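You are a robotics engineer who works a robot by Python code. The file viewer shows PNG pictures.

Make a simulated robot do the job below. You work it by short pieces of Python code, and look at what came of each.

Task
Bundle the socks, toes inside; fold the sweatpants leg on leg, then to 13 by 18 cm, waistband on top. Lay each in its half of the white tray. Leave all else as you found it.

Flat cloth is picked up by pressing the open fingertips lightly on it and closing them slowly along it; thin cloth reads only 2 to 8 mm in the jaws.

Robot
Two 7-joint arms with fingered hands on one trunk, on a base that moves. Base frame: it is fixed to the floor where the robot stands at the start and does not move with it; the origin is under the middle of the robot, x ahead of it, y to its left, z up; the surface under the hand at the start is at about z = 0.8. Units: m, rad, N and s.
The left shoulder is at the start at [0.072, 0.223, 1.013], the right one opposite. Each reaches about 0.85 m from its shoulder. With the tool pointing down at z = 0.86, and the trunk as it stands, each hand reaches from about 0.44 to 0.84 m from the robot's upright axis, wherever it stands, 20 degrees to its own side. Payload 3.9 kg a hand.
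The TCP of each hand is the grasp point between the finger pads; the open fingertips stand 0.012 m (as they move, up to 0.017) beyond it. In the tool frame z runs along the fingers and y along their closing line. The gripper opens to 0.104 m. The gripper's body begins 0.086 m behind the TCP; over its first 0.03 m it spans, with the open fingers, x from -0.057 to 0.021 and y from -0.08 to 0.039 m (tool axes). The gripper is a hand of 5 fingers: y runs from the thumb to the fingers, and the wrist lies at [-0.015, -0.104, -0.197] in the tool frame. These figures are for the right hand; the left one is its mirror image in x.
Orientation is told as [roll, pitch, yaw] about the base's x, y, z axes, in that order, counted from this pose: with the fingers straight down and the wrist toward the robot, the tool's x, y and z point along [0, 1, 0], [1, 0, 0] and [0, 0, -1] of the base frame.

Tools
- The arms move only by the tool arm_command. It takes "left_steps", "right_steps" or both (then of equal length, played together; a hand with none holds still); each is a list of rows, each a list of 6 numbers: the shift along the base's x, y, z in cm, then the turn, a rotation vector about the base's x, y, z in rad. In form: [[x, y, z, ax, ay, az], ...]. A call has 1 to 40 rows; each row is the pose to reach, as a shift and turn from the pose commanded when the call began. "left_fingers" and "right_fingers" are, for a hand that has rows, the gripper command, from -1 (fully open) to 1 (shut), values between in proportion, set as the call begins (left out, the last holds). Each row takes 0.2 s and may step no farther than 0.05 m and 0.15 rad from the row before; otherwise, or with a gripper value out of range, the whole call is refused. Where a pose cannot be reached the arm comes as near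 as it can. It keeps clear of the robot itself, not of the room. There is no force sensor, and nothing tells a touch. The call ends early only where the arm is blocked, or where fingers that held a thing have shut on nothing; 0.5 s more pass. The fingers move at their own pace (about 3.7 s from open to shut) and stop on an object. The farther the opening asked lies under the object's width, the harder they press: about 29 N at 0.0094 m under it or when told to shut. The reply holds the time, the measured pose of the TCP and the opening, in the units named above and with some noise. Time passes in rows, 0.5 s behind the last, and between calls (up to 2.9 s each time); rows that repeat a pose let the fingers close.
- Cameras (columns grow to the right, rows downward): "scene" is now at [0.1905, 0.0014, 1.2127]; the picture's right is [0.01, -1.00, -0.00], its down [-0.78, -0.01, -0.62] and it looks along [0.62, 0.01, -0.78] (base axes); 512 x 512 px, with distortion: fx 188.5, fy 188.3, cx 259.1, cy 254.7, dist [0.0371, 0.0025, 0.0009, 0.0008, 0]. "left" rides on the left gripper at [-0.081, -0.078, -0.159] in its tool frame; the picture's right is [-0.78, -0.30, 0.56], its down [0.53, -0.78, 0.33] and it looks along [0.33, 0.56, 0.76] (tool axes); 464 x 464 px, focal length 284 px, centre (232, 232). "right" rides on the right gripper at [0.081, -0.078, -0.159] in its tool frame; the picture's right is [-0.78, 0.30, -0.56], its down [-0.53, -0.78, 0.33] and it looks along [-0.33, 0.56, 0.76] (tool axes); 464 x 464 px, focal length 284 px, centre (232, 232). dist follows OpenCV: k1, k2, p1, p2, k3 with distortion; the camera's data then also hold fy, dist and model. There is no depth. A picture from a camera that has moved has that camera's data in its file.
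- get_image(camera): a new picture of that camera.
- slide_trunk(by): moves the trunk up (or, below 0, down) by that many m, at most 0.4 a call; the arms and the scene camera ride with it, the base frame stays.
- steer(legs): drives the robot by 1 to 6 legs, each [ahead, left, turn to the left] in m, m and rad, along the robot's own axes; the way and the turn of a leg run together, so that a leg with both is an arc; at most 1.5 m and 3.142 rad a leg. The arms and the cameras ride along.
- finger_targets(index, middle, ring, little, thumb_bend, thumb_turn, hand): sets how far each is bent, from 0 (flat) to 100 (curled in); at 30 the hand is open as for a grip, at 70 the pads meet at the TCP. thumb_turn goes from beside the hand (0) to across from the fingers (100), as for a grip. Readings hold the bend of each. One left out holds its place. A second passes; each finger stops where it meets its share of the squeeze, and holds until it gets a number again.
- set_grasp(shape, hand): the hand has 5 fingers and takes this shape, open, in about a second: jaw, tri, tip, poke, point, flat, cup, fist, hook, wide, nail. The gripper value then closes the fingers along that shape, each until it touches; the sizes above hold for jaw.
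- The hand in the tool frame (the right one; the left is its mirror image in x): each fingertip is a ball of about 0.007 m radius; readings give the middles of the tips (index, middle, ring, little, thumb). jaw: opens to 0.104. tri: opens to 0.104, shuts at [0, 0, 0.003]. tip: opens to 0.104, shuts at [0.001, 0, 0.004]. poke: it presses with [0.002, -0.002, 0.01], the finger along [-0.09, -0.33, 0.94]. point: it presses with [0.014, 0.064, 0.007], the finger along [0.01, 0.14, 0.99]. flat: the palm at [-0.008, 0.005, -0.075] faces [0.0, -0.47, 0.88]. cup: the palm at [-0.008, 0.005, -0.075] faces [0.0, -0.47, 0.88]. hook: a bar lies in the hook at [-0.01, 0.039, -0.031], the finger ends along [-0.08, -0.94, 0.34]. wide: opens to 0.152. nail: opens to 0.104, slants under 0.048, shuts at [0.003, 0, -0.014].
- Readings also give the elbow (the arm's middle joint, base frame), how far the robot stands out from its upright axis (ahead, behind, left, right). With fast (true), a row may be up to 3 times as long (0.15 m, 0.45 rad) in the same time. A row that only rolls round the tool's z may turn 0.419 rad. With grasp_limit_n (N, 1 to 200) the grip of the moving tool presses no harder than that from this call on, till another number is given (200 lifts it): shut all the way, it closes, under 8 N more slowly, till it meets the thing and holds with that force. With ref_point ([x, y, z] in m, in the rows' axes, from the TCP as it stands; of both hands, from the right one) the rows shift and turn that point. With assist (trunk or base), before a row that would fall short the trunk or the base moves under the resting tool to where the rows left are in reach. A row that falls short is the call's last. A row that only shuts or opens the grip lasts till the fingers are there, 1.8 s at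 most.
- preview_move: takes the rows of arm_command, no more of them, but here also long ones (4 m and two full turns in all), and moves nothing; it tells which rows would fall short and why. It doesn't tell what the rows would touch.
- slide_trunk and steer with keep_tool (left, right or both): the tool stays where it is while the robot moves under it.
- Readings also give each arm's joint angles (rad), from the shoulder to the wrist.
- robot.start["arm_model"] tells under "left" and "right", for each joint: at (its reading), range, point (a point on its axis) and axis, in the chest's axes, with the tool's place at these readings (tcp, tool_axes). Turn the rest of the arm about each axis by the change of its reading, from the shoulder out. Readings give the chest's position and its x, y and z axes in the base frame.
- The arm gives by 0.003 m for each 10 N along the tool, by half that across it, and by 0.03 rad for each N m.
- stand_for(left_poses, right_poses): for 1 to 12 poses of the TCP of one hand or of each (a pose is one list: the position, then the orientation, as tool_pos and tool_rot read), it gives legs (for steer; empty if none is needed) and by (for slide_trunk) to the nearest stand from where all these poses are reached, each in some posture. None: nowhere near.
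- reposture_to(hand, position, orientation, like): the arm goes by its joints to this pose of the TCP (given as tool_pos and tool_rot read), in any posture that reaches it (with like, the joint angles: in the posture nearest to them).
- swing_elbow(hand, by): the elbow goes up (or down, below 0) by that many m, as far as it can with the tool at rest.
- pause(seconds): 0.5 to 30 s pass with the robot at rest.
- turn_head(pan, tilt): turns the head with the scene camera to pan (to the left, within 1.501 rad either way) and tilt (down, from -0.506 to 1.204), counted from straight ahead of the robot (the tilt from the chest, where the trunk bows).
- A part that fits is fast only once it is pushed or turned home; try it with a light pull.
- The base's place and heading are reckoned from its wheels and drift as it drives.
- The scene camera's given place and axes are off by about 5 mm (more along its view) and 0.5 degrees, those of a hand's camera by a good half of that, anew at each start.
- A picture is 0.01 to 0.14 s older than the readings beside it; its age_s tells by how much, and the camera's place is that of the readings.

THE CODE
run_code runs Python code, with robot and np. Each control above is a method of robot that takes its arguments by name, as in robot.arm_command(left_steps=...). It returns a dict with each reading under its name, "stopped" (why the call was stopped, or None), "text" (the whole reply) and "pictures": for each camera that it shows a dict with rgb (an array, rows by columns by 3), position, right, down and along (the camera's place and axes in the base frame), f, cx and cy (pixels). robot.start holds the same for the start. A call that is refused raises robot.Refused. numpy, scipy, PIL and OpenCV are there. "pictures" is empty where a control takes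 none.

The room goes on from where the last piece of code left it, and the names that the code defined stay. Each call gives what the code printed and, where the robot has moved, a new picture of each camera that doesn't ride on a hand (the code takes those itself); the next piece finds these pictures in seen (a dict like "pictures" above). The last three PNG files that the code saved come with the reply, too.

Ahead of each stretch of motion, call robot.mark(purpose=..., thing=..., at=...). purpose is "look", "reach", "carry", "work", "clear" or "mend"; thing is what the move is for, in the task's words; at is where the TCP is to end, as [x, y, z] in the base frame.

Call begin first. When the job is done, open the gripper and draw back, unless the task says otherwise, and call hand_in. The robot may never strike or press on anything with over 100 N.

Request:
begin()

```text
The code runs in /workdir/runs/start0.
clock: 0.0
left_tool_pos: [0.5558, 0.2272, 0.9686]
left_tool_rot: [-0.002, 0.002, 0.003]
left_width: 0.1037
left_shape: jaw
left_bend: [30.0, 30.0, 30.0, 30.0, 30.0, 97.0]
left_fingertips: [[-0.006, 0.0579, 0.0028], [0.0108, 0.0595, 0.0038], [0.0275, 0.0602, -0.0001], [0.0433, 0.0568, -0.0186], [0.0004, -0.059, 0.0019]]
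left_joint angles: [1.766, 0.855, -1.023, 1.868, 1.168, -1.698, 0.869]
left_elbow: [0.3, 0.459, 1.018]
right_tool_pos: [0.455, -0.1736, 1.0372]
right_tool_rot: [0.0, 0.002, 0.0]
right_width: 0.1037
right_shape: jaw
right_bend: [30.0, 30.0, 30.0, 30.0, 30.0, 97.0]
right_fingertips: [[0.0065, 0.0583, 0.0028], [-0.0109, 0.0589, 0.0039], [-0.0279, 0.0591, 0.0003], [-0.0432, 0.0569, -0.0185], [-0.0002, -0.0586, 0.0022]]
right_joint angles: [2.306, 0.867, -1.372, 2.072, -1.599, 1.698, -1.948]
right_elbow: [0.268, -0.46, 1.128]
trunk travel left (down, up): [-0.142, 0.249]
robot x, y, heading: [-0.0026, 0.003, 0.001]
stands out: [0.63, 0.43, 0.54, 0.53]
chest position: [0.0357, 0.0001, 1.021]
chest axes: [[0.9753, 0.0, -0.2209], [0.0, 1.0, -0.0001], [0.2209, 0.0001, 0.9753]]
head pan, tilt: [0.014, 0.674]
at 0 s; pictures: scene
```

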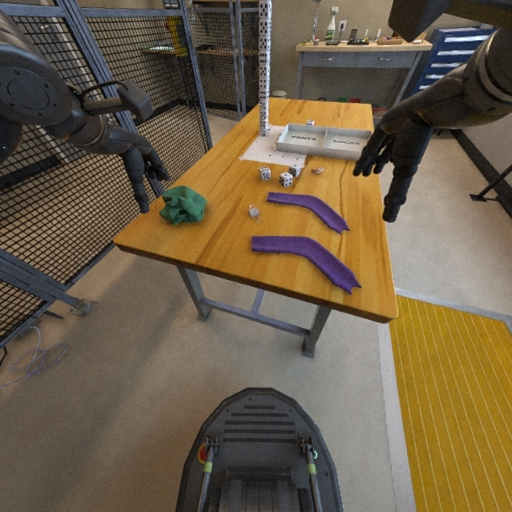

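```python
import numpy as np, cv2
from PIL import Image
print(robot.start.keys())
for k,v in robot.start.items():
    if k not in ('pictures','text'): print(k, v)
p=robot.start['pictures']['scene']
print({k:v for k,v in p.items() if k!='rgb'})
im=Image.fromarray(p['rgb'])
im.crop((100,80,420,340)).resize((1280,1040),Image.LANCZOS).save('a.png')
r=robot.get_image(camera='left'); print(r.keys()); 
L=r['pictures']['left']; Image.fromarray(L['rgb']).resize((928,928),Image.LANCZOS).save('l.png')
r=robot.get_image(camera='right'); R=r['pictures']['right']; Image.fromarray(R['rgb']).resize((928,928),Image.LANCZOS).save('r.png')
print({k:v for k,v in L.items() if k!='rgb'})
print({k:v for k,v in R.items() if k!='rgb'})
```

```text
dict_keys(['stopped', 'text', 'clock', 'left_tool_pos', 'left_tool_rot', 'left_width', 'left_shape', 'left_bend', 'left_fingertips', 'left_joint angles', 'left_elbow', 'right_tool_pos', 'right_tool_rot', 'right_width', 'right_shape', 'right_bend', 'right_fingertips', 'right_joint angles', 'right_elbow', 'trunk travel left (down, up)', 'robot x, y, heading', 'stands out', 'chest position', 'chest axes', 'head pan, tilt', 'pictures', 'arm_model'])
stopped None
clock 0.0
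left_tool_pos [0.5558, 0.2272, 0.9686]
left_tool_rot [-0.002, 0.002, 0.003]
left_width 0.1037
left_shape jaw
left_bend [30.0, 30.0, 30.0, 30.0, 30.0, 97.0]
left_fingertips [[-0.006, 0.0579, 0.0028], [0.0108, 0.0595, 0.0038], [0.0275, 0.0602, -0.0001], [0.0433, 0.0568, -0.0186], [0.0004, -0.059, 0.0019]]
left_joint angles [1.766, 0.855, -1.023, 1.868, 1.168, -1.698, 0.869]
left_elbow [0.3, 0.459, 1.018]
right_tool_pos [0.455, -0.1736, 1.0372]
right_tool_rot [0.0, 0.002, 0.0]
right_width 0.1037
right_shape jaw
right_bend [30.0, 30.0, 30.0, 30.0, 30.0, 97.0]
right_fingertips [[0.0065, 0.0583, 0.0028], [-0.0109, 0.0589, 0.0039], [-0.0279, 0.0591, 0.0003], [-0.0432, 0.0569, -0.0185], [-0.0002, -0.0586, 0.0022]]
right_joint angles [2.306, 0.867, -1.372, 2.072, -1.599, 1.698, -1.948]
right_elbow [0.268, -0.46, 1.128]
trunk travel left (down, up) [-0.142, 0.249]
robot x, y, heading [-0.0026, 0.003, 0.001]
stands out [0.63, 0.43, 0.54, 0.53]
chest position [0.0357, 0.0001, 1.021]
chest axes [[0.9753, 0.0, -0.2209], [0.0, 1.0, -0.0001], [0.2209, 0.0001, 0.9753]]
head pan, tilt [0.014, 0.674]
arm_model {'left': {'at': [1.76662, 0.85573, -1.02346, 1.8668, 1.16797, -1.69786, 0.86952], 'range': [[-1.15192, 2.96706], [-0.40143, 2.56563], [-2.56563, 2.56563], [0.03491, 2.51327], [-2.86234, 2.86234], [-2.00713, 2.00713], [-3.00197, 3.00197]], 'point': [[0.0377, 0.1534, 0.0003], [0.0376, 0.2229, 0.0003], [0.1008, 0.2971, 0.013], [0.2588, 0.4591, 0.0553], [0.3051, 0.3971, 0.1168], [0.3707, 0.2417, 0.2344], [0.4127, 0.2418, 0.1989]], 'axis': [[0.0, -1.0, -0.0001], [-0.1967, -0.0001, 0.9805], [-0.6428, -0.7551, -0.1291], [0.5533, -0.3411, -0.76], [-0.3192, 0.7559, -0.5717], [-0.491, -0.6478, -0.5825], [-0.7636, -0.0019, 0.6457]], 'slides': [False, False, False, False, False, False, False], 'tcp':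 [0.5163, 0.227, 0.0652], 'tool_axes': [[-0.0037, 1.0, -0.0015], [0.9752, 0.0039, 0.2212], [0.2213, -0.0006, -0.9752]]}, 'right': {'at': [2.30645, 0.86795, -1.37183, 2.07171, -1.59802, 1.69786, -1.94796], 'range': [[-1.15192, 2.96706], [-0.40143, 2.56563], [-2.56563, 2.56563], [0.03491, 2.51327], [-2.86234, 2.86234], [-2.00713, 2.00713], [-3.00197, 3.00197]], 'point': [[0.0377, -0.1537, 0.0002], [0.0377, -0.2232, 0.0002], [0.0847, -0.2982, 0.043], [0.2028, -0.4605, 0.1556], [0.2287, -0.3785, 0.2044], [0.2573, -0.1889, 0.2786], [0.2993, -0.1889, 0.2431]], 'axis': [[0.0, -1.0, -0.0001], [0.6727, 0.0001, -0.7399], [0.4783, -0.763, 0.4347], [-0.771, -0.1278, 0.6239], [0.1391, 0.9222, 0.3609], [-0.6002, 0.3684, -0.7099], [0.7637, 0.0, -0.6456]], 'slides': [False, False, False, False, False, False, False], 'tcp': [0.4028, -0.1739, 0.1094], 'tool_axes': [[0.0, 1.0, 0.0], [0.9752, 0.0, 0.2213], [0.2213, 0.0, -0.9752]]}}
{'position': array([0.1905, 0.0014, 1.2127]), 'right': array([ 0.0134, -0.9999, -0.0029]), 'down': array([-0.7815, -0.0086, -0.6239]), 'along': array([ 0.6238,  0.0106, -0.7815]), 'f': 188.5, 'cx': 259.1, 'cy': 254.7, 'fy': 188.3, 'dist': array([0.0371, 0.0025, 0.0009, 0.0008, 0.    ]), 'model': 'radial', 'age_s': 0.111}
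dict_keys(['stopped', 'text', 'taken', 'pictures'])
{'position': array([0.4774, 0.1459, 1.1283]), 'right': array([-0.294 , -0.7778, -0.5556]), 'down': array([-0.7799,  0.5312, -0.331 ]), 'along': array([ 0.5525,  0.336 , -0.7627]), 'f': 284.2, 'cx': 232.0, 'cy': 232.0, 'age_s': 0.107}
{'position': array([ 0.3766, -0.0928,  1.1959]), 'right': array([ 0.2976, -0.776 ,  0.5562]), 'down': array([-0.7773, -0.5352, -0.3307]), 'along': array([ 0.5543, -0.3339, -0.7625]), 'f': 284.2, 'cx': 232.0, 'cy': 232.0, 'age_s': 0.109}
at 0 s; pictures: a.png, l.png, r.png
```

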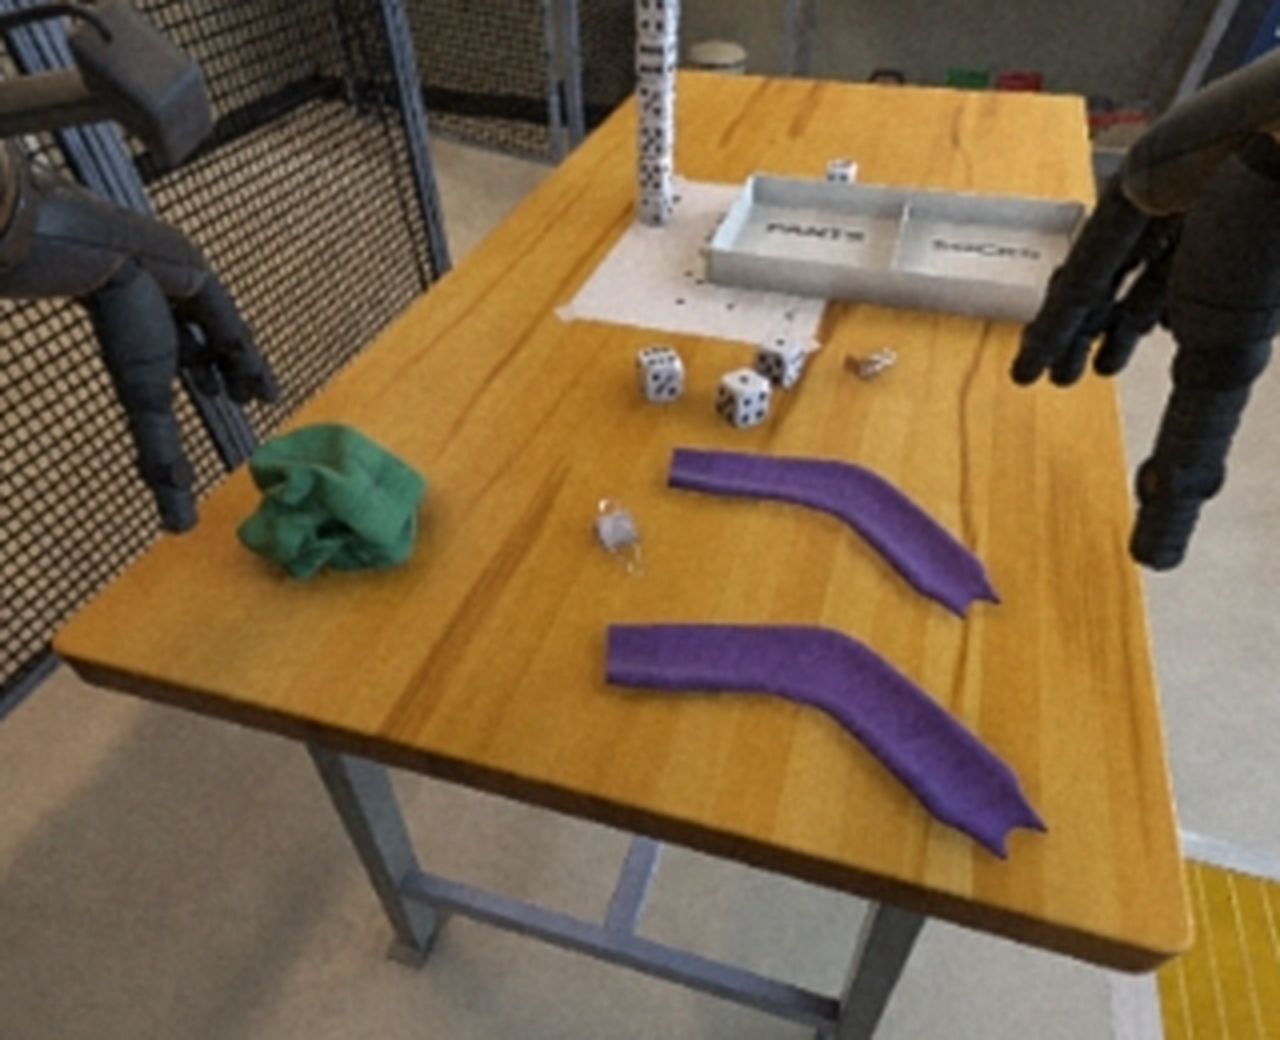

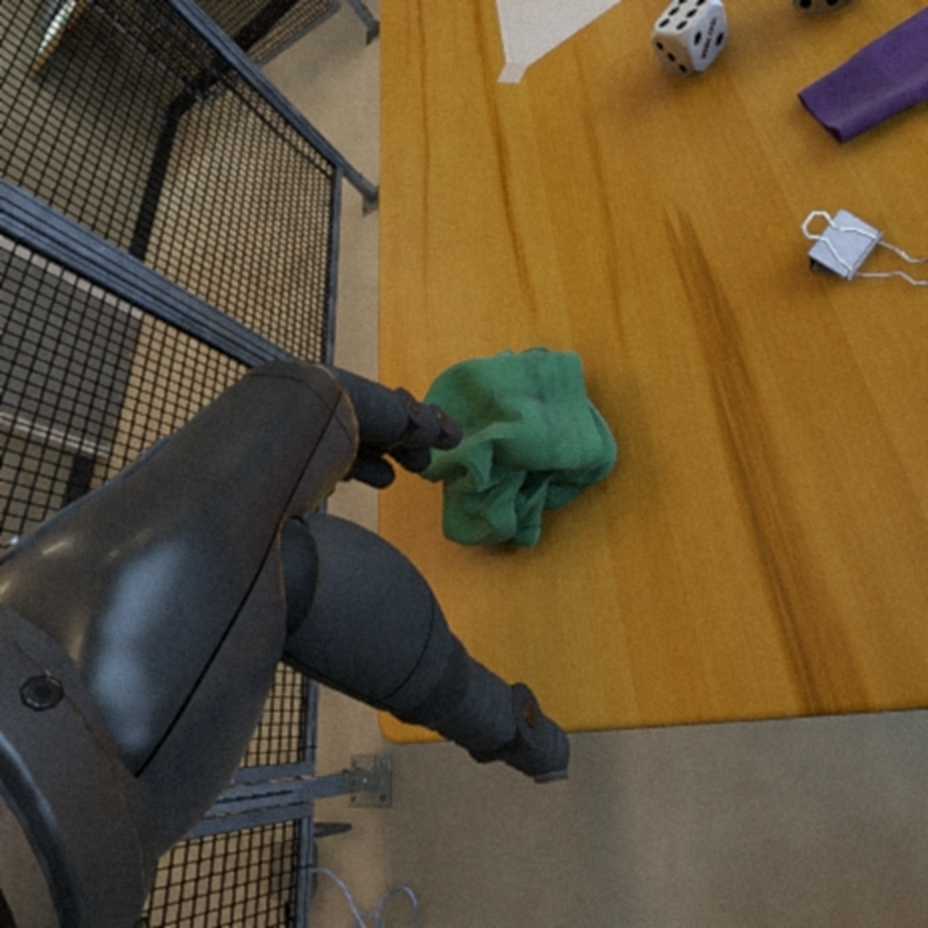

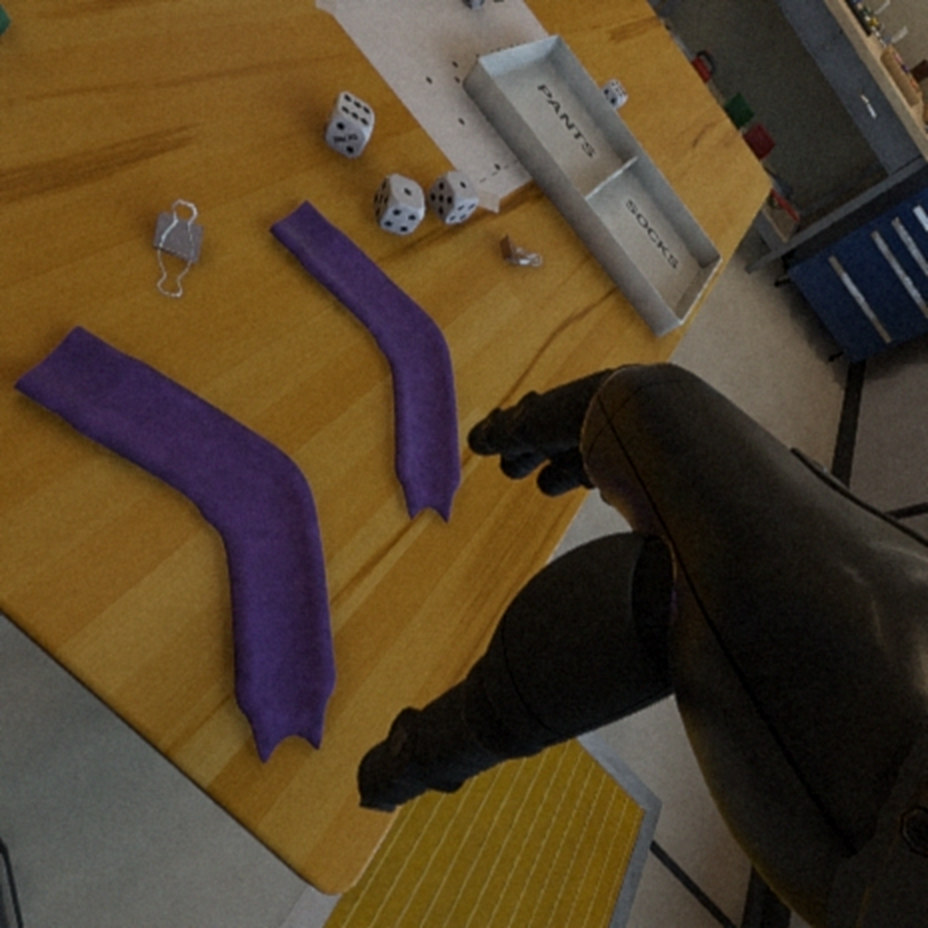

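```python
def proj(c,P):
    P=np.atleast_2d(np.asarray(P,float)); d=P-np.asarray(c['position'])
    z=d@c['along']; x=d@c['right']/z; y=d@c['down']/z
    if c.get('dist') is not None:
        k1,k2,p1,p2,k3=c['dist']; r2=x*x+y*y; g=1+k1*r2+k2*r2*r2+k3*r2**3
        x,y=x*g+2*p1*x*y+p2*(r2+2*x*x), y*g+p1*(r2+2*y*y)+2*p2*x*y
    u=c['f']*x+c['cx']; v=c.get('fy',c['f'])*y+c['cy']
    u=np.where(z>0,u,-1e4)
    return np.stack([u,v],-1)
def ray(c,u,v):
    K=np.array([[c['f'],0,c['cx']],[0,c.get('fy',c['f']),c['cy']],[0,0,1]])
    D=np.asarray(c['dist'],float) if c.get('dist') is not None else np.zeros(5)
    x,y=cv2.undistortPoints(np.array([[[u,v]]],float),K,D)[0,0]
    d=x*np.asarray(c['right'])+y*np.asarray(c['down'])+np.asarray(c['along'])
    return d/np.linalg.norm(d)
def back(c,u,v,z):
    d=ray(c,u,v); o=np.asarray(c['position']); return o+d*(z-o[2])/d[2]
def tri(obs):
    A=np.zeros((3,3)); b=np.zeros(3)
    for c,u,v in obs:
        d=ray(c,u,v); M=np.eye(3)-np.outer(d,d); A+=M; b+=M@c['position']
    P=np.linalg.solve(A,b)
    return P,[np.round(proj(c,P)[0]-[u,v],1) for c,u,v in obs]
from PIL import ImageDraw
def ortho(c,x0,x1,y0,y1,z,s=1000,grid=0.05,name=None,gain=1.0):
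    H=int(round((x1-x0)*s)); W=int(round((y1-y0)*s))
    xs=x1-(np.arange(H)+.5)/s; ys=y1-(np.arange(W)+.5)/s
    X,Y=np.meshgrid(xs,ys,indexing='ij')
    uv=proj(c,np.stack([X.ravel(),Y.ravel(),np.full(X.size,z)],-1)).reshape(H,W,2).astype(np.float32)
    o=cv2.remap(c['rgb'],uv[...,0],uv[...,1],cv2.INTER_CUBIC)
    o=np.clip(o.astype(float)*gain,0,255).astype(np.uint8)
    im=Image.fromarray(o)
    if grid:
        dr=ImageDraw.Draw(im,'RGBA')
        for x in np.arange(np.ceil(x0/grid)*grid,x1,grid):
            r=(x1-x)*s; dr.line([(0,r),(W,r)],fill=(255,255,255,70)); dr.text((2,r),f'{x:.2f}',fill=(255,255,0,255))
        for y in np.arange(np.ceil(y0/grid)*grid,y1,grid):
            cc=(y1-y)*s; dr.line([(cc,0),(cc,H)],fill=(255,255,255,70)); dr.text((cc+2,2),f'{y:.2f}',fill=(255,255,0,255))
    if name: im.save(name)
    return im
S0=robot.start['pictures']['scene']; L0=L; R0=R
# correspondences
def sc(u,v): return (S0,100+u/4-0.375,80+v/4-0.375)
def lc(u,v): return (L0,u/2-.25,v/2-.25)
def rc(u,v): return (R0,u/2-.25,v/2-.25)
print(tri([sc(669,485),lc(842,143),rc(271,231)]))
print(tri([sc(673,448),lc(797,95),rc(306,201)]))
print(tri([sc(607,684),rc(15,385)]))
print(tri([sc(1046,829),rc(319,749)]))
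print(tri([sc(1005,858),rc(265,762)]))
print(tri([sc(562,316),lc(510,75),rc(322,4)]))
print(tri([sc(812,346),rc(490,203)]))
print('tray',tri([sc(752,174),rc(557,35)]),tri([sc(709,249),rc(477,57)]),tri([sc(1090,204),rc(722,260)]))
ortho(S0,0.35,1.45,-0.5,0.55,0.8,name='a.png')
ortho(R0,0.35,1.45,-0.5,0.55,0.8,name='b.png',gain=1.4)
ortho(L0,0.35,1.45,-0.5,0.55,0.8,name='c.png')
```

```text
(array([ 0.74779174, -0.01839445,  0.80957664]), [array([0.3, 1.5]), array([ 1.2, -1.6]), array([-0.2, -3.1])])
(array([ 0.79952926, -0.02351236,  0.8126117 ]), [array([0.6, 1.4]), array([ 0.6, -1.2]), array([-0.4, -3.2])])
(array([0.51818403, 0.02583473, 0.81723907]), [array([0.8, 0.6]), array([-1.3, -2.2])])
(array([ 0.40834913, -0.23049052,  0.82434467]), [array([1.2, 0.2]), array([-1.3, -1.4])])
(array([ 0.39176862, -0.20426357,  0.81992432]), [array([1.1, 0.3]), array([-1.3, -1.5])])
(array([1.07310729, 0.09603763, 0.80340762]), [array([1.2, 1.3]), array([-0.3,  0.2]), array([-0.7, -3.9])])
(array([ 0.96019816, -0.16741421,  0.82897813]), [array([0.6, 0.5]), array([-0.3, -1.5])])
tray (array([ 1.36625024, -0.13557045,  0.85014735]), [array([0.6, 1.2]), array([ 0.3, -2.6])]) (array([ 1.13783215, -0.06821018,  0.85004561]), [array([0.5, 0.8]), array([ 0.1, -2. ])]) (array([ 1.08169639, -0.44773402,  0.91106432]), [array([ 1., -0.]), array([-0.9, -1. ])])
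at 0 s; pictures: a.png, b.png, c.png
```

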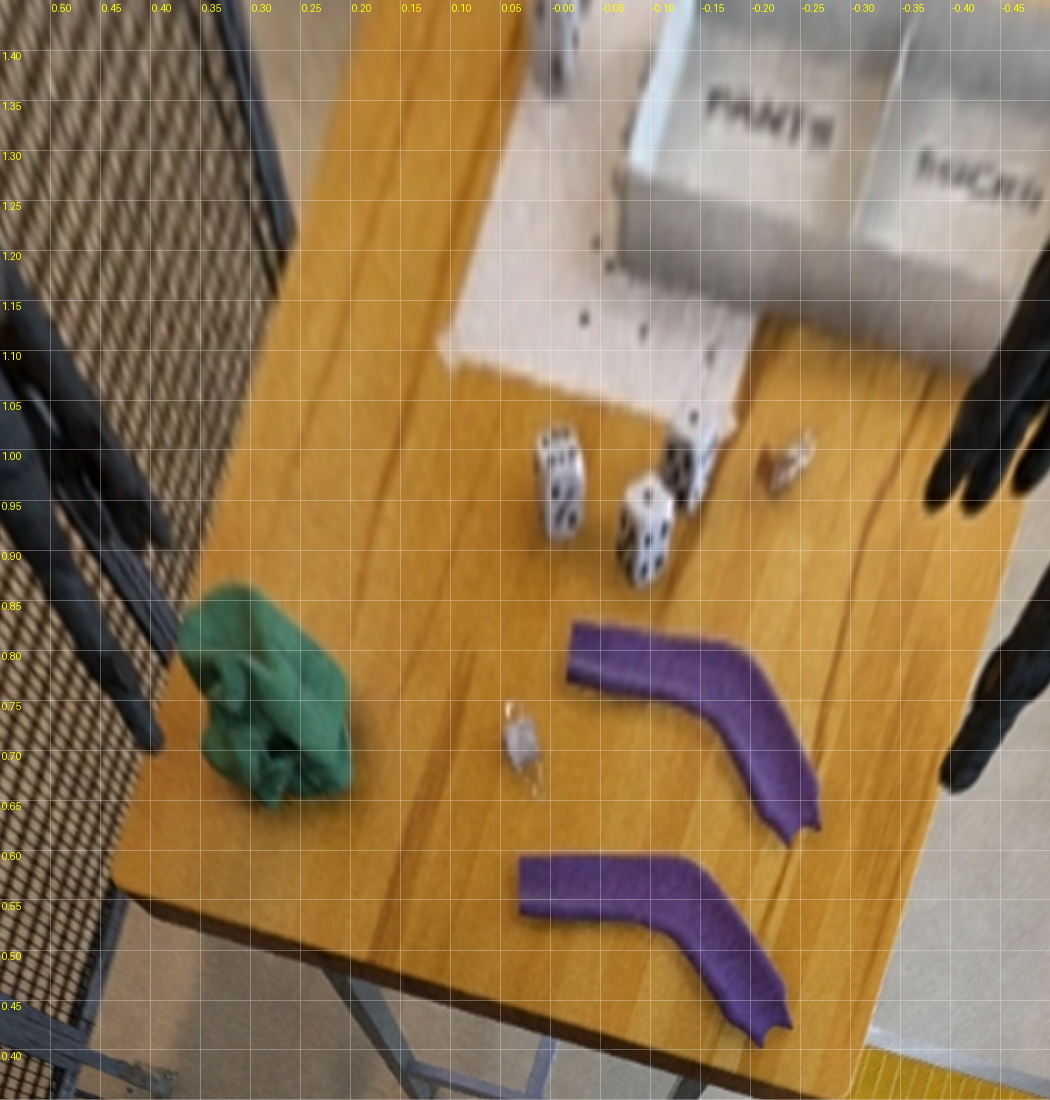

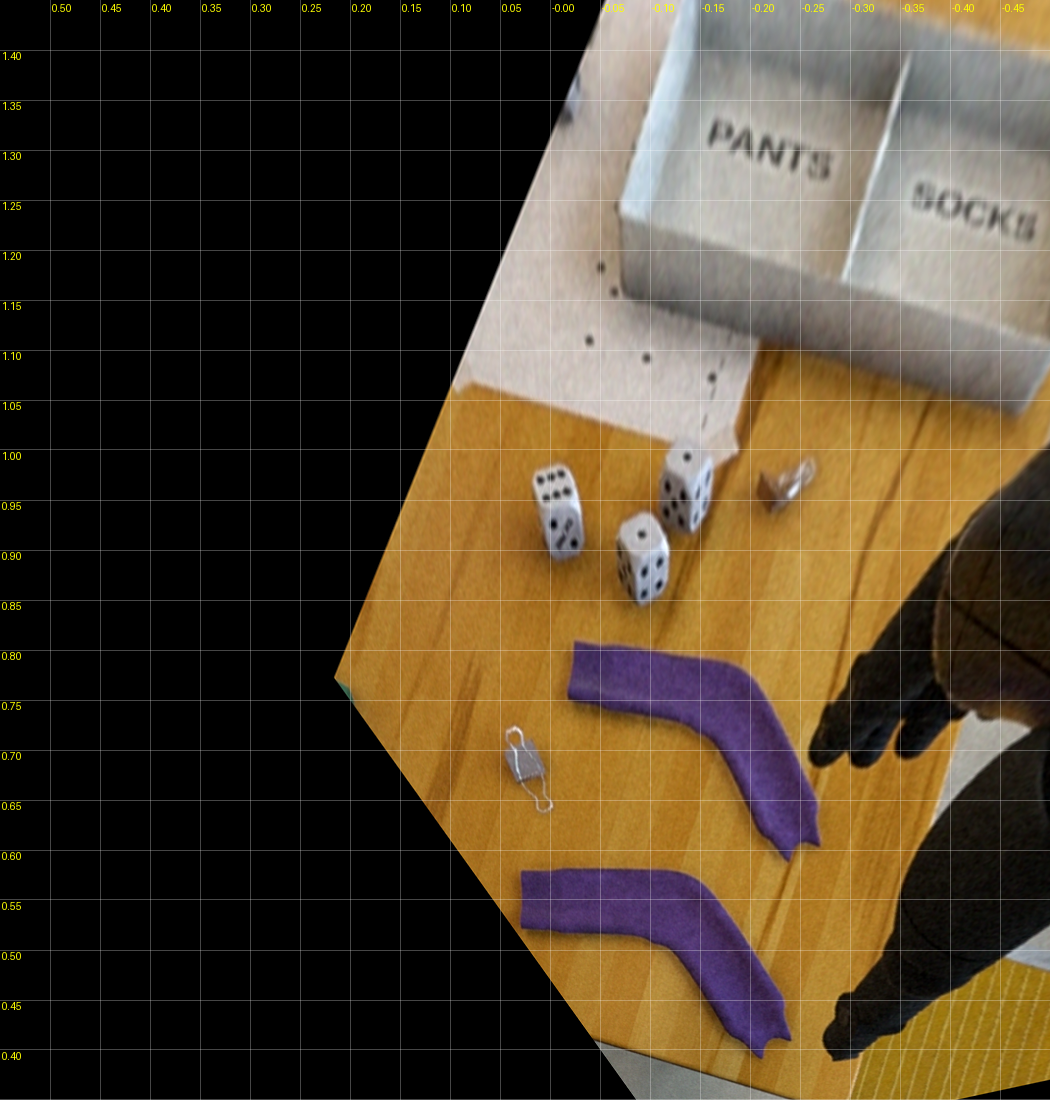

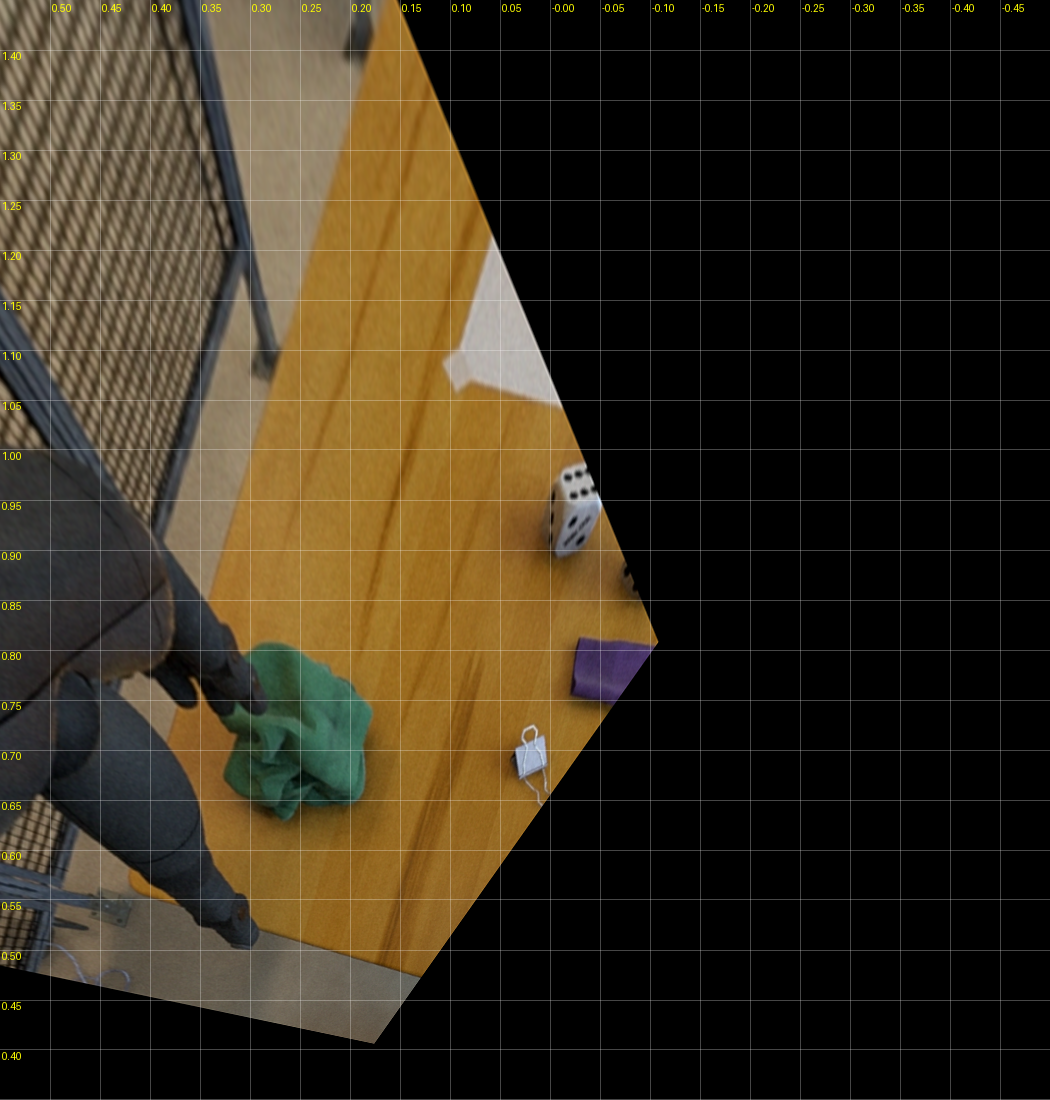

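```python
import time
def snap(cam,n=4):
    ps=[robot.get_image(camera=cam)['pictures'][cam] for _ in range(n)]
    c=dict(ps[-1]); c['rgb']=np.mean([p['rgb'].astype(float) for p in ps],0).round().astype(np.uint8)
    for k in ('position','right','down','along'): c[k]=np.mean([p[k] for p in ps],0)
    return c
t=time.time()
S0=snap('scene',6); L0=snap('left',6); R0=snap('right',6); print(time.time()-t)
def crop(c,box,k,name,gain=1.0,gamma=1.0):
    a=(np.clip((c['rgb']/255.)**gamma*gain,0,1)*255).astype(np.uint8)
    im=Image.fromarray(a).crop(box); im=im.resize((int(im.width*k),int(im.height*k)),Image.BICUBIC); im.save(name); return im
crop(L0,(195,160,325,290),7,'a.png',gain=1.3,gamma=0.8)
crop(R0,(0,90,250,390),4,'b.png',gain=1.4,gamma=0.8)
crop(S0,(140,170,230,240),10,'c.png',gain=1.2,gamma=0.8)
print(robot.stand_for(right_poses=[[1.2,-0.41,0.86,0,0,0]]))
print(robot.stand_for(right_poses=[[0.42,-0.21,0.812,0,0,0],[0.78,-0.05,0.812,0,0,0]]))
```

```text
4.79216456413269
{'stopped': None, 'text': 'legs: [[0.75, -0.6, 0.0]]\nby: 0.0', 'legs': [[0.75, -0.6, 0.0]], 'by': 0.0, 'pictures': {}}
{'stopped': None, 'text': 'legs: [[0.15, 0.225, 0.0]]\nby: 0.0', 'legs': [[0.15, 0.225, 0.0]], 'by': 0.0, 'pictures': {}}
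at 0 s; pictures: scene, a.png, b.png, c.png
```

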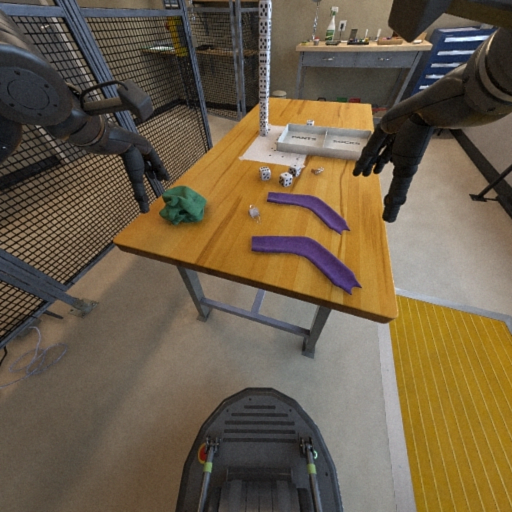

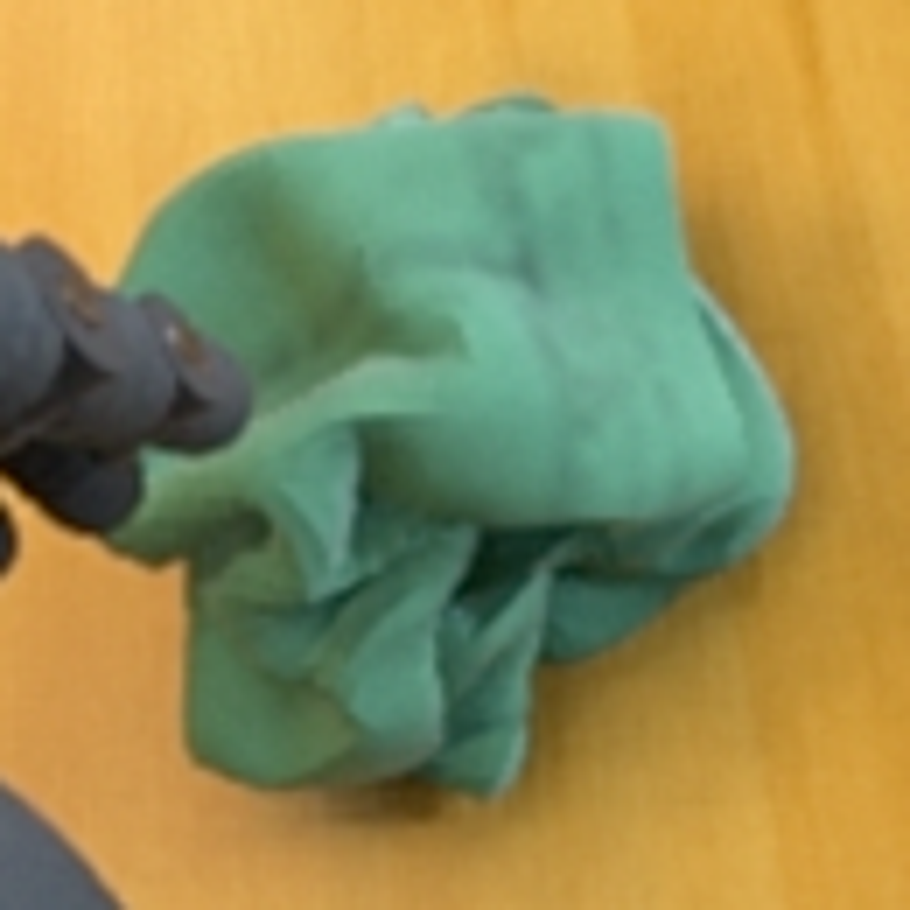

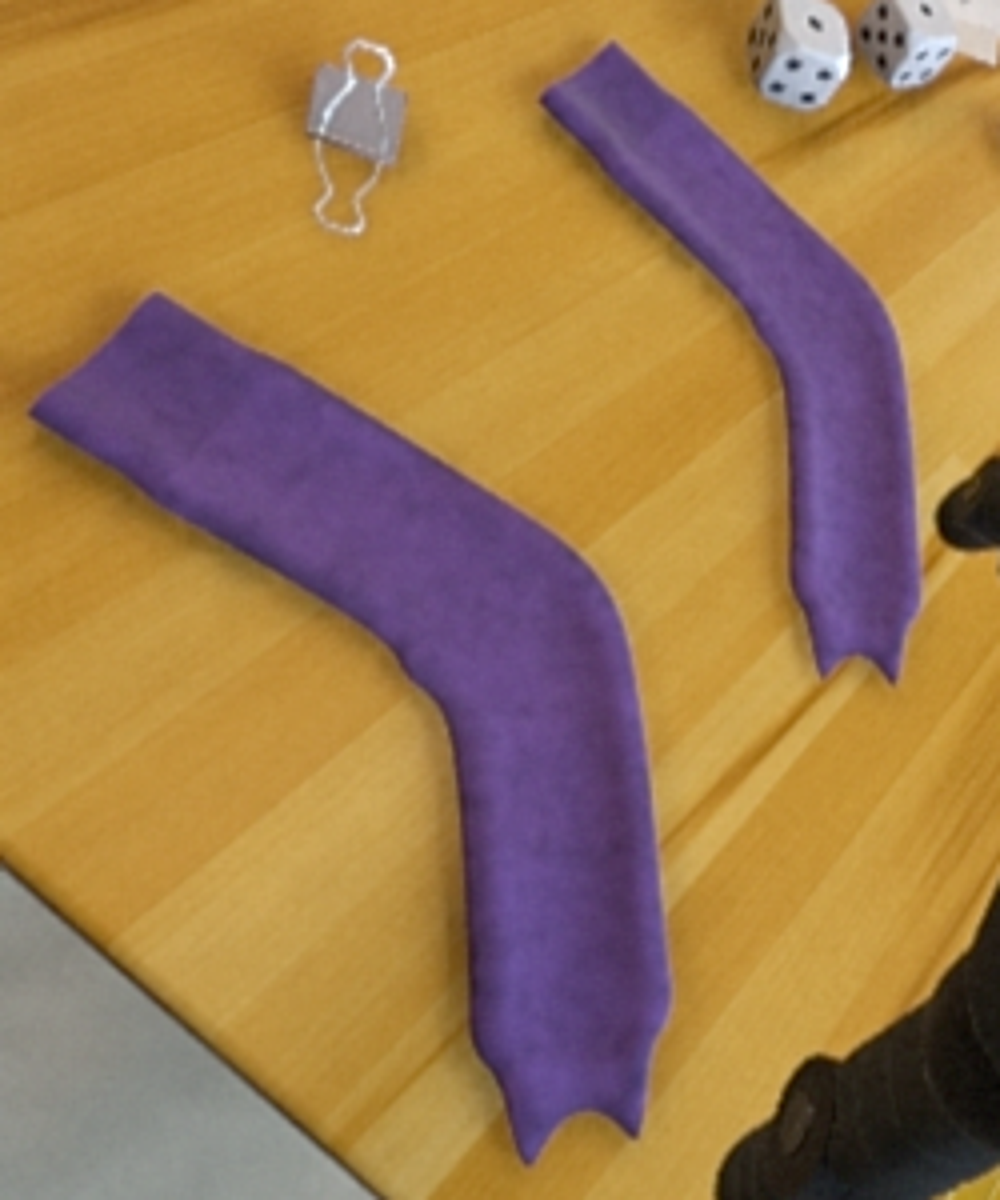

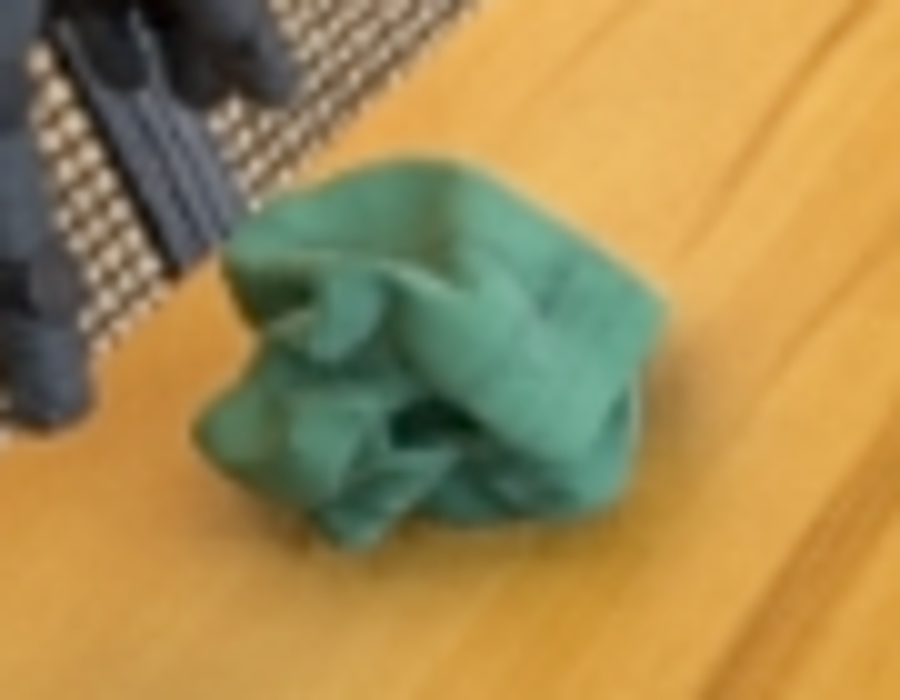

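```python
from scipy.optimize import least_squares
from scipy.spatial.transform import Rotation as Rot
def og(c,x0,x1,y0,y1,z,s=1000):
    a=np.array(ortho(c,x0,x1,y0,y1,z,s,grid=0)).astype(np.float32)
    return a
def hp(a):
    g=np.log(a.mean(2)+10); return cv2.GaussianBlur(g,(0,0),1.5)-cv2.GaussianBlur(g,(0,0),10)
def match(c1,c2,x,y,z,w=0.04,m=0.035):
    a=hp(og(c1,x-w-.02,x+w+.02,y-w-.02,y+w+.02,z))[20:-20,20:-20]; b=hp(og(c2,x-w-m-.02,x+w+m+.02,y-w-m-.02,y+w+m+.02,z))[20:-20,20:-20]
    r=cv2.matchTemplate(b,a,cv2.TM_CCOEFF_NORMED); _,mx,_,loc=cv2.minMaxLoc(r)
    return mx,np.array([x-(loc[1]-m*1000)/1000,y-(loc[0]-m*1000)/1000,z])
for (x,y) in [(0.78,0.08),(0.69,0.02),(0.78,-0.03),(0.93,0.07),(0.85,0.08)]:
    for z in (0.79,0.8,0.81):
        mx,P=match(L0,R0,x,y,z,w=0.025,m=0.02); print(x,y,z,round(mx,2),np.round(P-[x,y,z],3))
print()
for (x,y) in [(0.78,0.08),(0.78,-0.03),(0.55,0.02),(0.41,-0.22),(0.6,-0.25),(1.0,-0.18),(1.1,-0.05),(0.56,-0.13),(0.77,-0.18),(1.3,-0.2)]:
    mx,P=match(R0,S0,x,y,0.8,w=0.03); print('R',x,y,round(mx,2),np.round(P-[x,y,0.8],3))
for (x,y) in [(0.78,0.08),(0.78,-0.03),(1.07,0.09),(0.5,0.17),(0.92,0.25)]:
    mx,P=match(L0,S0,x,y,0.8,w=0.03); print('L',x,y,round(mx,2),np.round(P-[x,y,0.8],3))
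# kinematics
AM=robot.start['arm_model']
def fk(h,q):
    m=AM[h]; R=np.eye(3); t=np.zeros(3); pts=[]
    for i in range(7):
        a=np.array(m['axis'][i]); p=np.array(m['point'][i]); pts.append(R@p+t)
        Ri=Rot.from_rotvec(a/np.linalg.norm(a)*(q[i]-m['at'][i])).as_matrix()
        t=t+R@(p-Ri@p); R=R@Ri
    return R@np.array(m['tcp'])+t, R@np.array(m['tool_axes']).T, np.array(pts)
R00=np.array([[0,1,0],[1,0,0],[0,0,-1.]]).T
def rpy2R(rpy): return Rot.from_euler('xyz',rpy).as_matrix()@R00
def R2rpy(R): return Rot.from_matrix(R@R00.T).as_euler('xyz')
ST=dict(robot.start)
def chest(st=None):
    st=st or ST
    return np.array(st['chest position']),np.array(st['chest axes']).T
cp,cR=chest()
p,Rr,pts=fk('left',ST['left_joint angles']); print(cR@p+cp,R2rpy(cR@Rr),pts@cR.T+cp)
```

```text
0.78 0.08 0.79 0.98 [-0.002  0.007  0.   ]
0.78 0.08 0.8 0.97 [-0.005  0.001  0.   ]
0.78 0.08 0.81 0.96 [-0.004 -0.006  0.   ]
0.69 0.02 0.79 0.59 [-0.004  0.012  0.   ]
0.69 0.02 0.8 0.54 [-0.006  0.006  0.   ]
0.69 0.02 0.81 0.5 [-0.008 -0.001  0.   ]
0.78 -0.03 0.79 0.66 [-0.004  0.008  0.   ]
0.78 -0.03 0.8 0.67 [-0.005  0.001  0.   ]
0.78 -0.03 0.81 0.68 [-0.006 -0.006  0.   ]
0.93 0.07 0.79 0.95 [-0.016  0.011  0.   ]
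0.93 0.07 0.8 0.95 [-0.018  0.005  0.   ]
0.93 0.07 0.81 0.93 [-0.016 -0.002  0.   ]
0.85 0.08 0.79 0.92 [-0.003  0.007  0.   ]
0.85 0.08 0.8 0.94 [-0.005  0.001  0.   ]
0.85 0.08 0.81 0.95 [-0.003 -0.006  0.   ]

R 0.78 0.08 0.92 [0.015 0.006 0.   ]
R 0.78 -0.03 0.9 [0.02  0.001 0.   ]
R 0.55 0.02 0.37 [ 0.014 -0.021  0.   ]
R 0.41 -0.22 0.95 [ 0.012 -0.001  0.   ]
R 0.6 -0.25 0.92 [ 0.016 -0.001  0.   ]
R 1.0 -0.18 0.94 [0.023 0.001 0.   ]
R 1.1 -0.05 0.9 [0.021 0.005 0.   ]
R 0.56 -0.13 0.93 [ 0.014 -0.001  0.   ]
R 0.77 -0.18 0.93 [ 0.019 -0.001  0.   ]
R 1.3 -0.2 0.81 [0.032 0.001 0.   ]
L 0.78 0.08 0.94 [0.013 0.006 0.   ]
L 0.78 -0.03 0.73 [0.015 0.001 0.   ]
L 1.07 0.09 0.92 [0.02  0.007 0.   ]
L 0.5 0.17 0.52 [0.035 0.    0.   ]
L 0.92 0.25 0.87 [0.019 0.012 0.   ]
[0.55339202 0.22654198 0.97036632] [-0.00021143 -0.00038627  0.0018073 ] [[0.07253508 0.15350003 1.01294932]
 [0.07243756 0.22300003 1.01296452]
 [0.13693509 0.29715422 1.0113412 ]
 [0.30049524 0.45904238 1.01758159]
 [0.35912106 0.39693908 1.0673413 ]
 [0.44879148 0.2413803  1.1675538 ]
 [0.48191329 0.24142885 1.12365364]]
at 0 s; pictures: none, as the robot has not moved
```

```python
ZT=0.801
obs=[]
for c,pts_,off in ((R0,[(0.78,0.08),(0.78,-0.03),(0.41,-0.22),(0.6,-0.25),(1.0,-0.18),(1.1,-0.05),(0.56,-0.13),(0.77,-0.18)],[0.002,0,0]),(L0,[(0.78,0.08),(1.07,0.09),(0.92,0.25)],[-0.002,0,0])):
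    for x,y in pts_:
        mx,P=match(c,S0,x,y,ZT,w=0.03); obs.append((np.array([x,y,ZT])+off,proj(S0,P)[0]))
def corr(c,v):
    c=dict(c); M=np.array([c['right'],c['down'],c['along']]).T
    c['position']=c['position']+M@v[:3]; M=M@Rot.from_rotvec(v[3:]).as_matrix()
    c['right'],c['down'],c['along']=M.T; return c
def res(v):
    c=corr(S0,v); return np.concatenate([np.concatenate([(proj(c,P)[0]-uv)/0.4 for P,uv in obs]),v[:3]/0.005,v[3:]/0.009])
s=least_squares(res,np.zeros(6)); CS=s.x; print(np.round(CS,4),np.round(s.fun*.4,1))
_snap=snap
def snap(cam,n=4):
    c=_snap(cam,n)
    return corr(c,CS) if cam=='scene' else c
S0c=corr(S0,CS)
def jac_fk(h,q):
    m=AM[h]; R=np.eye(3); t=np.zeros(3); pts=[]; ax=[]
    for i in range(7):
        a=np.array(m['axis'][i]); a=a/np.linalg.norm(a); p=np.array(m['point'][i]); pts.append(R@p+t); ax.append(R@a)
        Ri=cv2.Rodrigues(a*(q[i]-m['at'][i]))[0]
        t=t+R@(p-Ri@p); R=R@Ri
    P=R@np.array(m['tcp'])+t; ax=np.array(ax); pts=np.array(pts)
    return P,R@np.array(m['tool_axes']).T,np.vstack([np.cross(ax,P-pts).T,ax.T]),pts
def ik(h,P,R,q0,ch=None,it=60,mar=0.03):
    cp,cR=ch or chest(); Pl=cR.T@(np.asarray(P)-cp); Rl=cR.T@R
    lo,hi=np.array(AM[h]['range']).T; lo=lo+mar; hi=hi-mar; q=np.clip(np.array(q0,float),lo,hi)
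    for _ in range(it):
        p,Rr,J,_p=jac_fk(h,q); e=np.concatenate([Pl-p,0.3*cv2.Rodrigues(Rl@Rr.T)[0].ravel()]); J=J.copy(); J[3:]*=0.3
        if np.linalg.norm(e)<3e-4: break
        free=np.ones(7,bool)
        for k in range(3):
            Jf=J*free; dq=Jf.T@np.linalg.solve(Jf@Jf.T+1e-4*np.eye(6),e)
            bad=((q<=lo+1e-6)&(dq<0))|((q>=hi-1e-6)&(dq>0))
            if not (bad&free).any(): break
            free&=~bad
        dq*=min(1,0.25/max(1e-9,np.abs(dq).max())); q=np.clip(q+dq,lo,hi)
    return q,np.linalg.norm(e)
t=time.time()
for h,ys in (('right',(-0.35,-0.2,-0.05,0.1,0.25)),):
  for x in (0.35,0.42,0.5,0.6,0.7,0.8):
    out=[]
    for y in ys:
        ok=[]
        for sg in (1,-1):
            q=np.array(ST[h+'_joint angles']); last=None
            for yaw in np.arange(0,3.2,0.2)*sg:
                q,e=ik(h,[x,y,0.812],rpy2R([0,0,yaw]),q)
                if e<0.002: ok.append(yaw)
        out.append(f'{np.degrees(min(ok)):5.0f}..{np.degrees(max(ok)):4.0f}({len(ok):2d})' if ok else '      --       ')
    print(x,out)
print(time.time()-t)
```

```text
[ 0.0001  0.0067  0.0016 -0.0028  0.0043  0.0034] [ 0.2 -0.4 -0.4  0.3  0.1  0.1  0.1  0.2 -0.2 -0.   0.1 -0.4 -0.2  0.
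 -0.2  0.1  0.3 -0.4 -0.  -0.   0.2  0.5  0.   0.5  0.1 -0.1  0.2  0.2]
0.35 [' -172..  80(16)', ' -172.. -69(10)', ' -172..  69(17)', ' -172.. 160(29)', '   23..  92( 7)']
0.42 [' -172..  80(23)', ' -172..  46(21)', ' -172..  69(23)', ' -172.. 138(26)', '   11..  80( 7)']
0.5 [' -172..  23(19)', ' -172..  34(20)', ' -172..  57(22)', '  -69..  69(14)', '   11..  69( 6)']
0.6 [' -149..  11(16)', ' -149..  34(18)', ' -115..  46(16)', '  -46..  46(10)', '   34..  46( 2)']
0.7 ['  -92..   0(10)', '  -92..  23(12)', '  -69..  34(11)', '  -11..  34( 6)', '      --       ']
0.8 ['  -23.. -23( 1)', '  -23..   0( 4)', '      --       ', '      --       ', '      --       ']
10.42275881767273
at 0 s; pictures: none, as the robot has not moved
```

```python
ortho(R0,0.35,0.95,-0.35,0.15,ZT+0.004,s=2000,name='a.png',gain=1.5)
def chest_at(bx,by,th,dz=0):
    cp,cR=chest(robot.start); Rz=Rot.from_euler('z',th).as_matrix()
    return Rz@(cp+[0,0,dz])+[bx,by,0],Rz@cR
poses=[('left',[0.778,-0.045,0.815],-8),('left',[0.55,0.005,0.82],0),('right',[0.62,-0.235,0.815],25),('right',[0.425,-0.205,0.82],33),('right',[0.425,-0.205,0.815],-57),('right',[0.54,-0.12,0.83],-57),('right',[0.55,-0.05,0.83],0)]
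def reach(h,P,yaw,ch,mar=0.1,rp=(0,0)):
    q=np.array(robot.start[h+'_joint angles'])
    q,e=ik(h,P,rpy2R([rp[0],rp[1],np.radians(yaw)]),q,ch,it=80,mar=mar); return e
for b in [(0.06,0,0),(0.1,-0.05,0),(0.06,-0.1,0),(0.08,-0.15,0),(0.08,0,-0.29),(0.1,0.0,-0.29),(0.06,-0.05,-0.2),(0.06,-0.1,-0.2),(0.06,-0.05,-0.29),(0.1,0.05,-0.29)]:
    for dz in (0,0.08):
        print(b,dz,[round(reach(h,P,y,chest_at(*b,dz))*1000) for h,P,y in poses])
```

```text
(0.06, 0, 0) 0 [0, 0, 0, 35, 16, 0, 0]
(0.06, 0, 0) 0.08 [0, 0, 0, 26, 5, 0, 0]
(0.1, -0.05, 0) 0 [0, 0, 0, 73, 22, 0, 0]
(0.1, -0.05, 0) 0.08 [0, 0, 0, 64, 12, 0, 0]
(0.06, -0.1, 0) 0 [0, 0, 0, 36, 0, 0, 0]
(0.06, -0.1, 0) 0.08 [0, 0, 0, 27, 0, 0, 0]
(0.08, -0.15, 0) 0 [0, 0, 0, 38, 0, 0, 0]
(0.08, -0.15, 0) 0.08 [0, 0, 0, 29, 0, 0, 0]
(0.08, 0, -0.29) 0 [0, 0, 0, 0, 0, 0, 0]
(0.08, 0, -0.29) 0.08 [0, 0, 0, 0, 0, 0, 0]
(0.1, 0.0, -0.29) 0 [0, 0, 0, 16, 0, 0, 0]
(0.1, 0.0, -0.29) 0.08 [0, 0, 0, 7, 0, 0, 0]
(0.06, -0.05, -0.2) 0 [0, 0, 0, 3, 0, 0, 0]
(0.06, -0.05, -0.2) 0.08 [0, 0, 0, 0, 0, 0, 0]
(0.06, -0.1, -0.2) 0 [0, 0, 0, 0, 0, 0, 0]
(0.06, -0.1, -0.2) 0.08 [0, 0, 0, 0, 0, 0, 0]
(0.06, -0.05, -0.29) 0 [0, 0, 0, 0, 0, 0, 0]
(0.06, -0.05, -0.29) 0.08 [0, 0, 0, 0, 0, 0, 0]
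(0.1, 0.05, -0.29) 0 [0, 0, 0, 5, 5, 0, 0]
(0.1, 0.05, -0.29) 0.08 [0, 0, 0, 0, 0, 0, 0]
at 0 s; pictures: a.png
```

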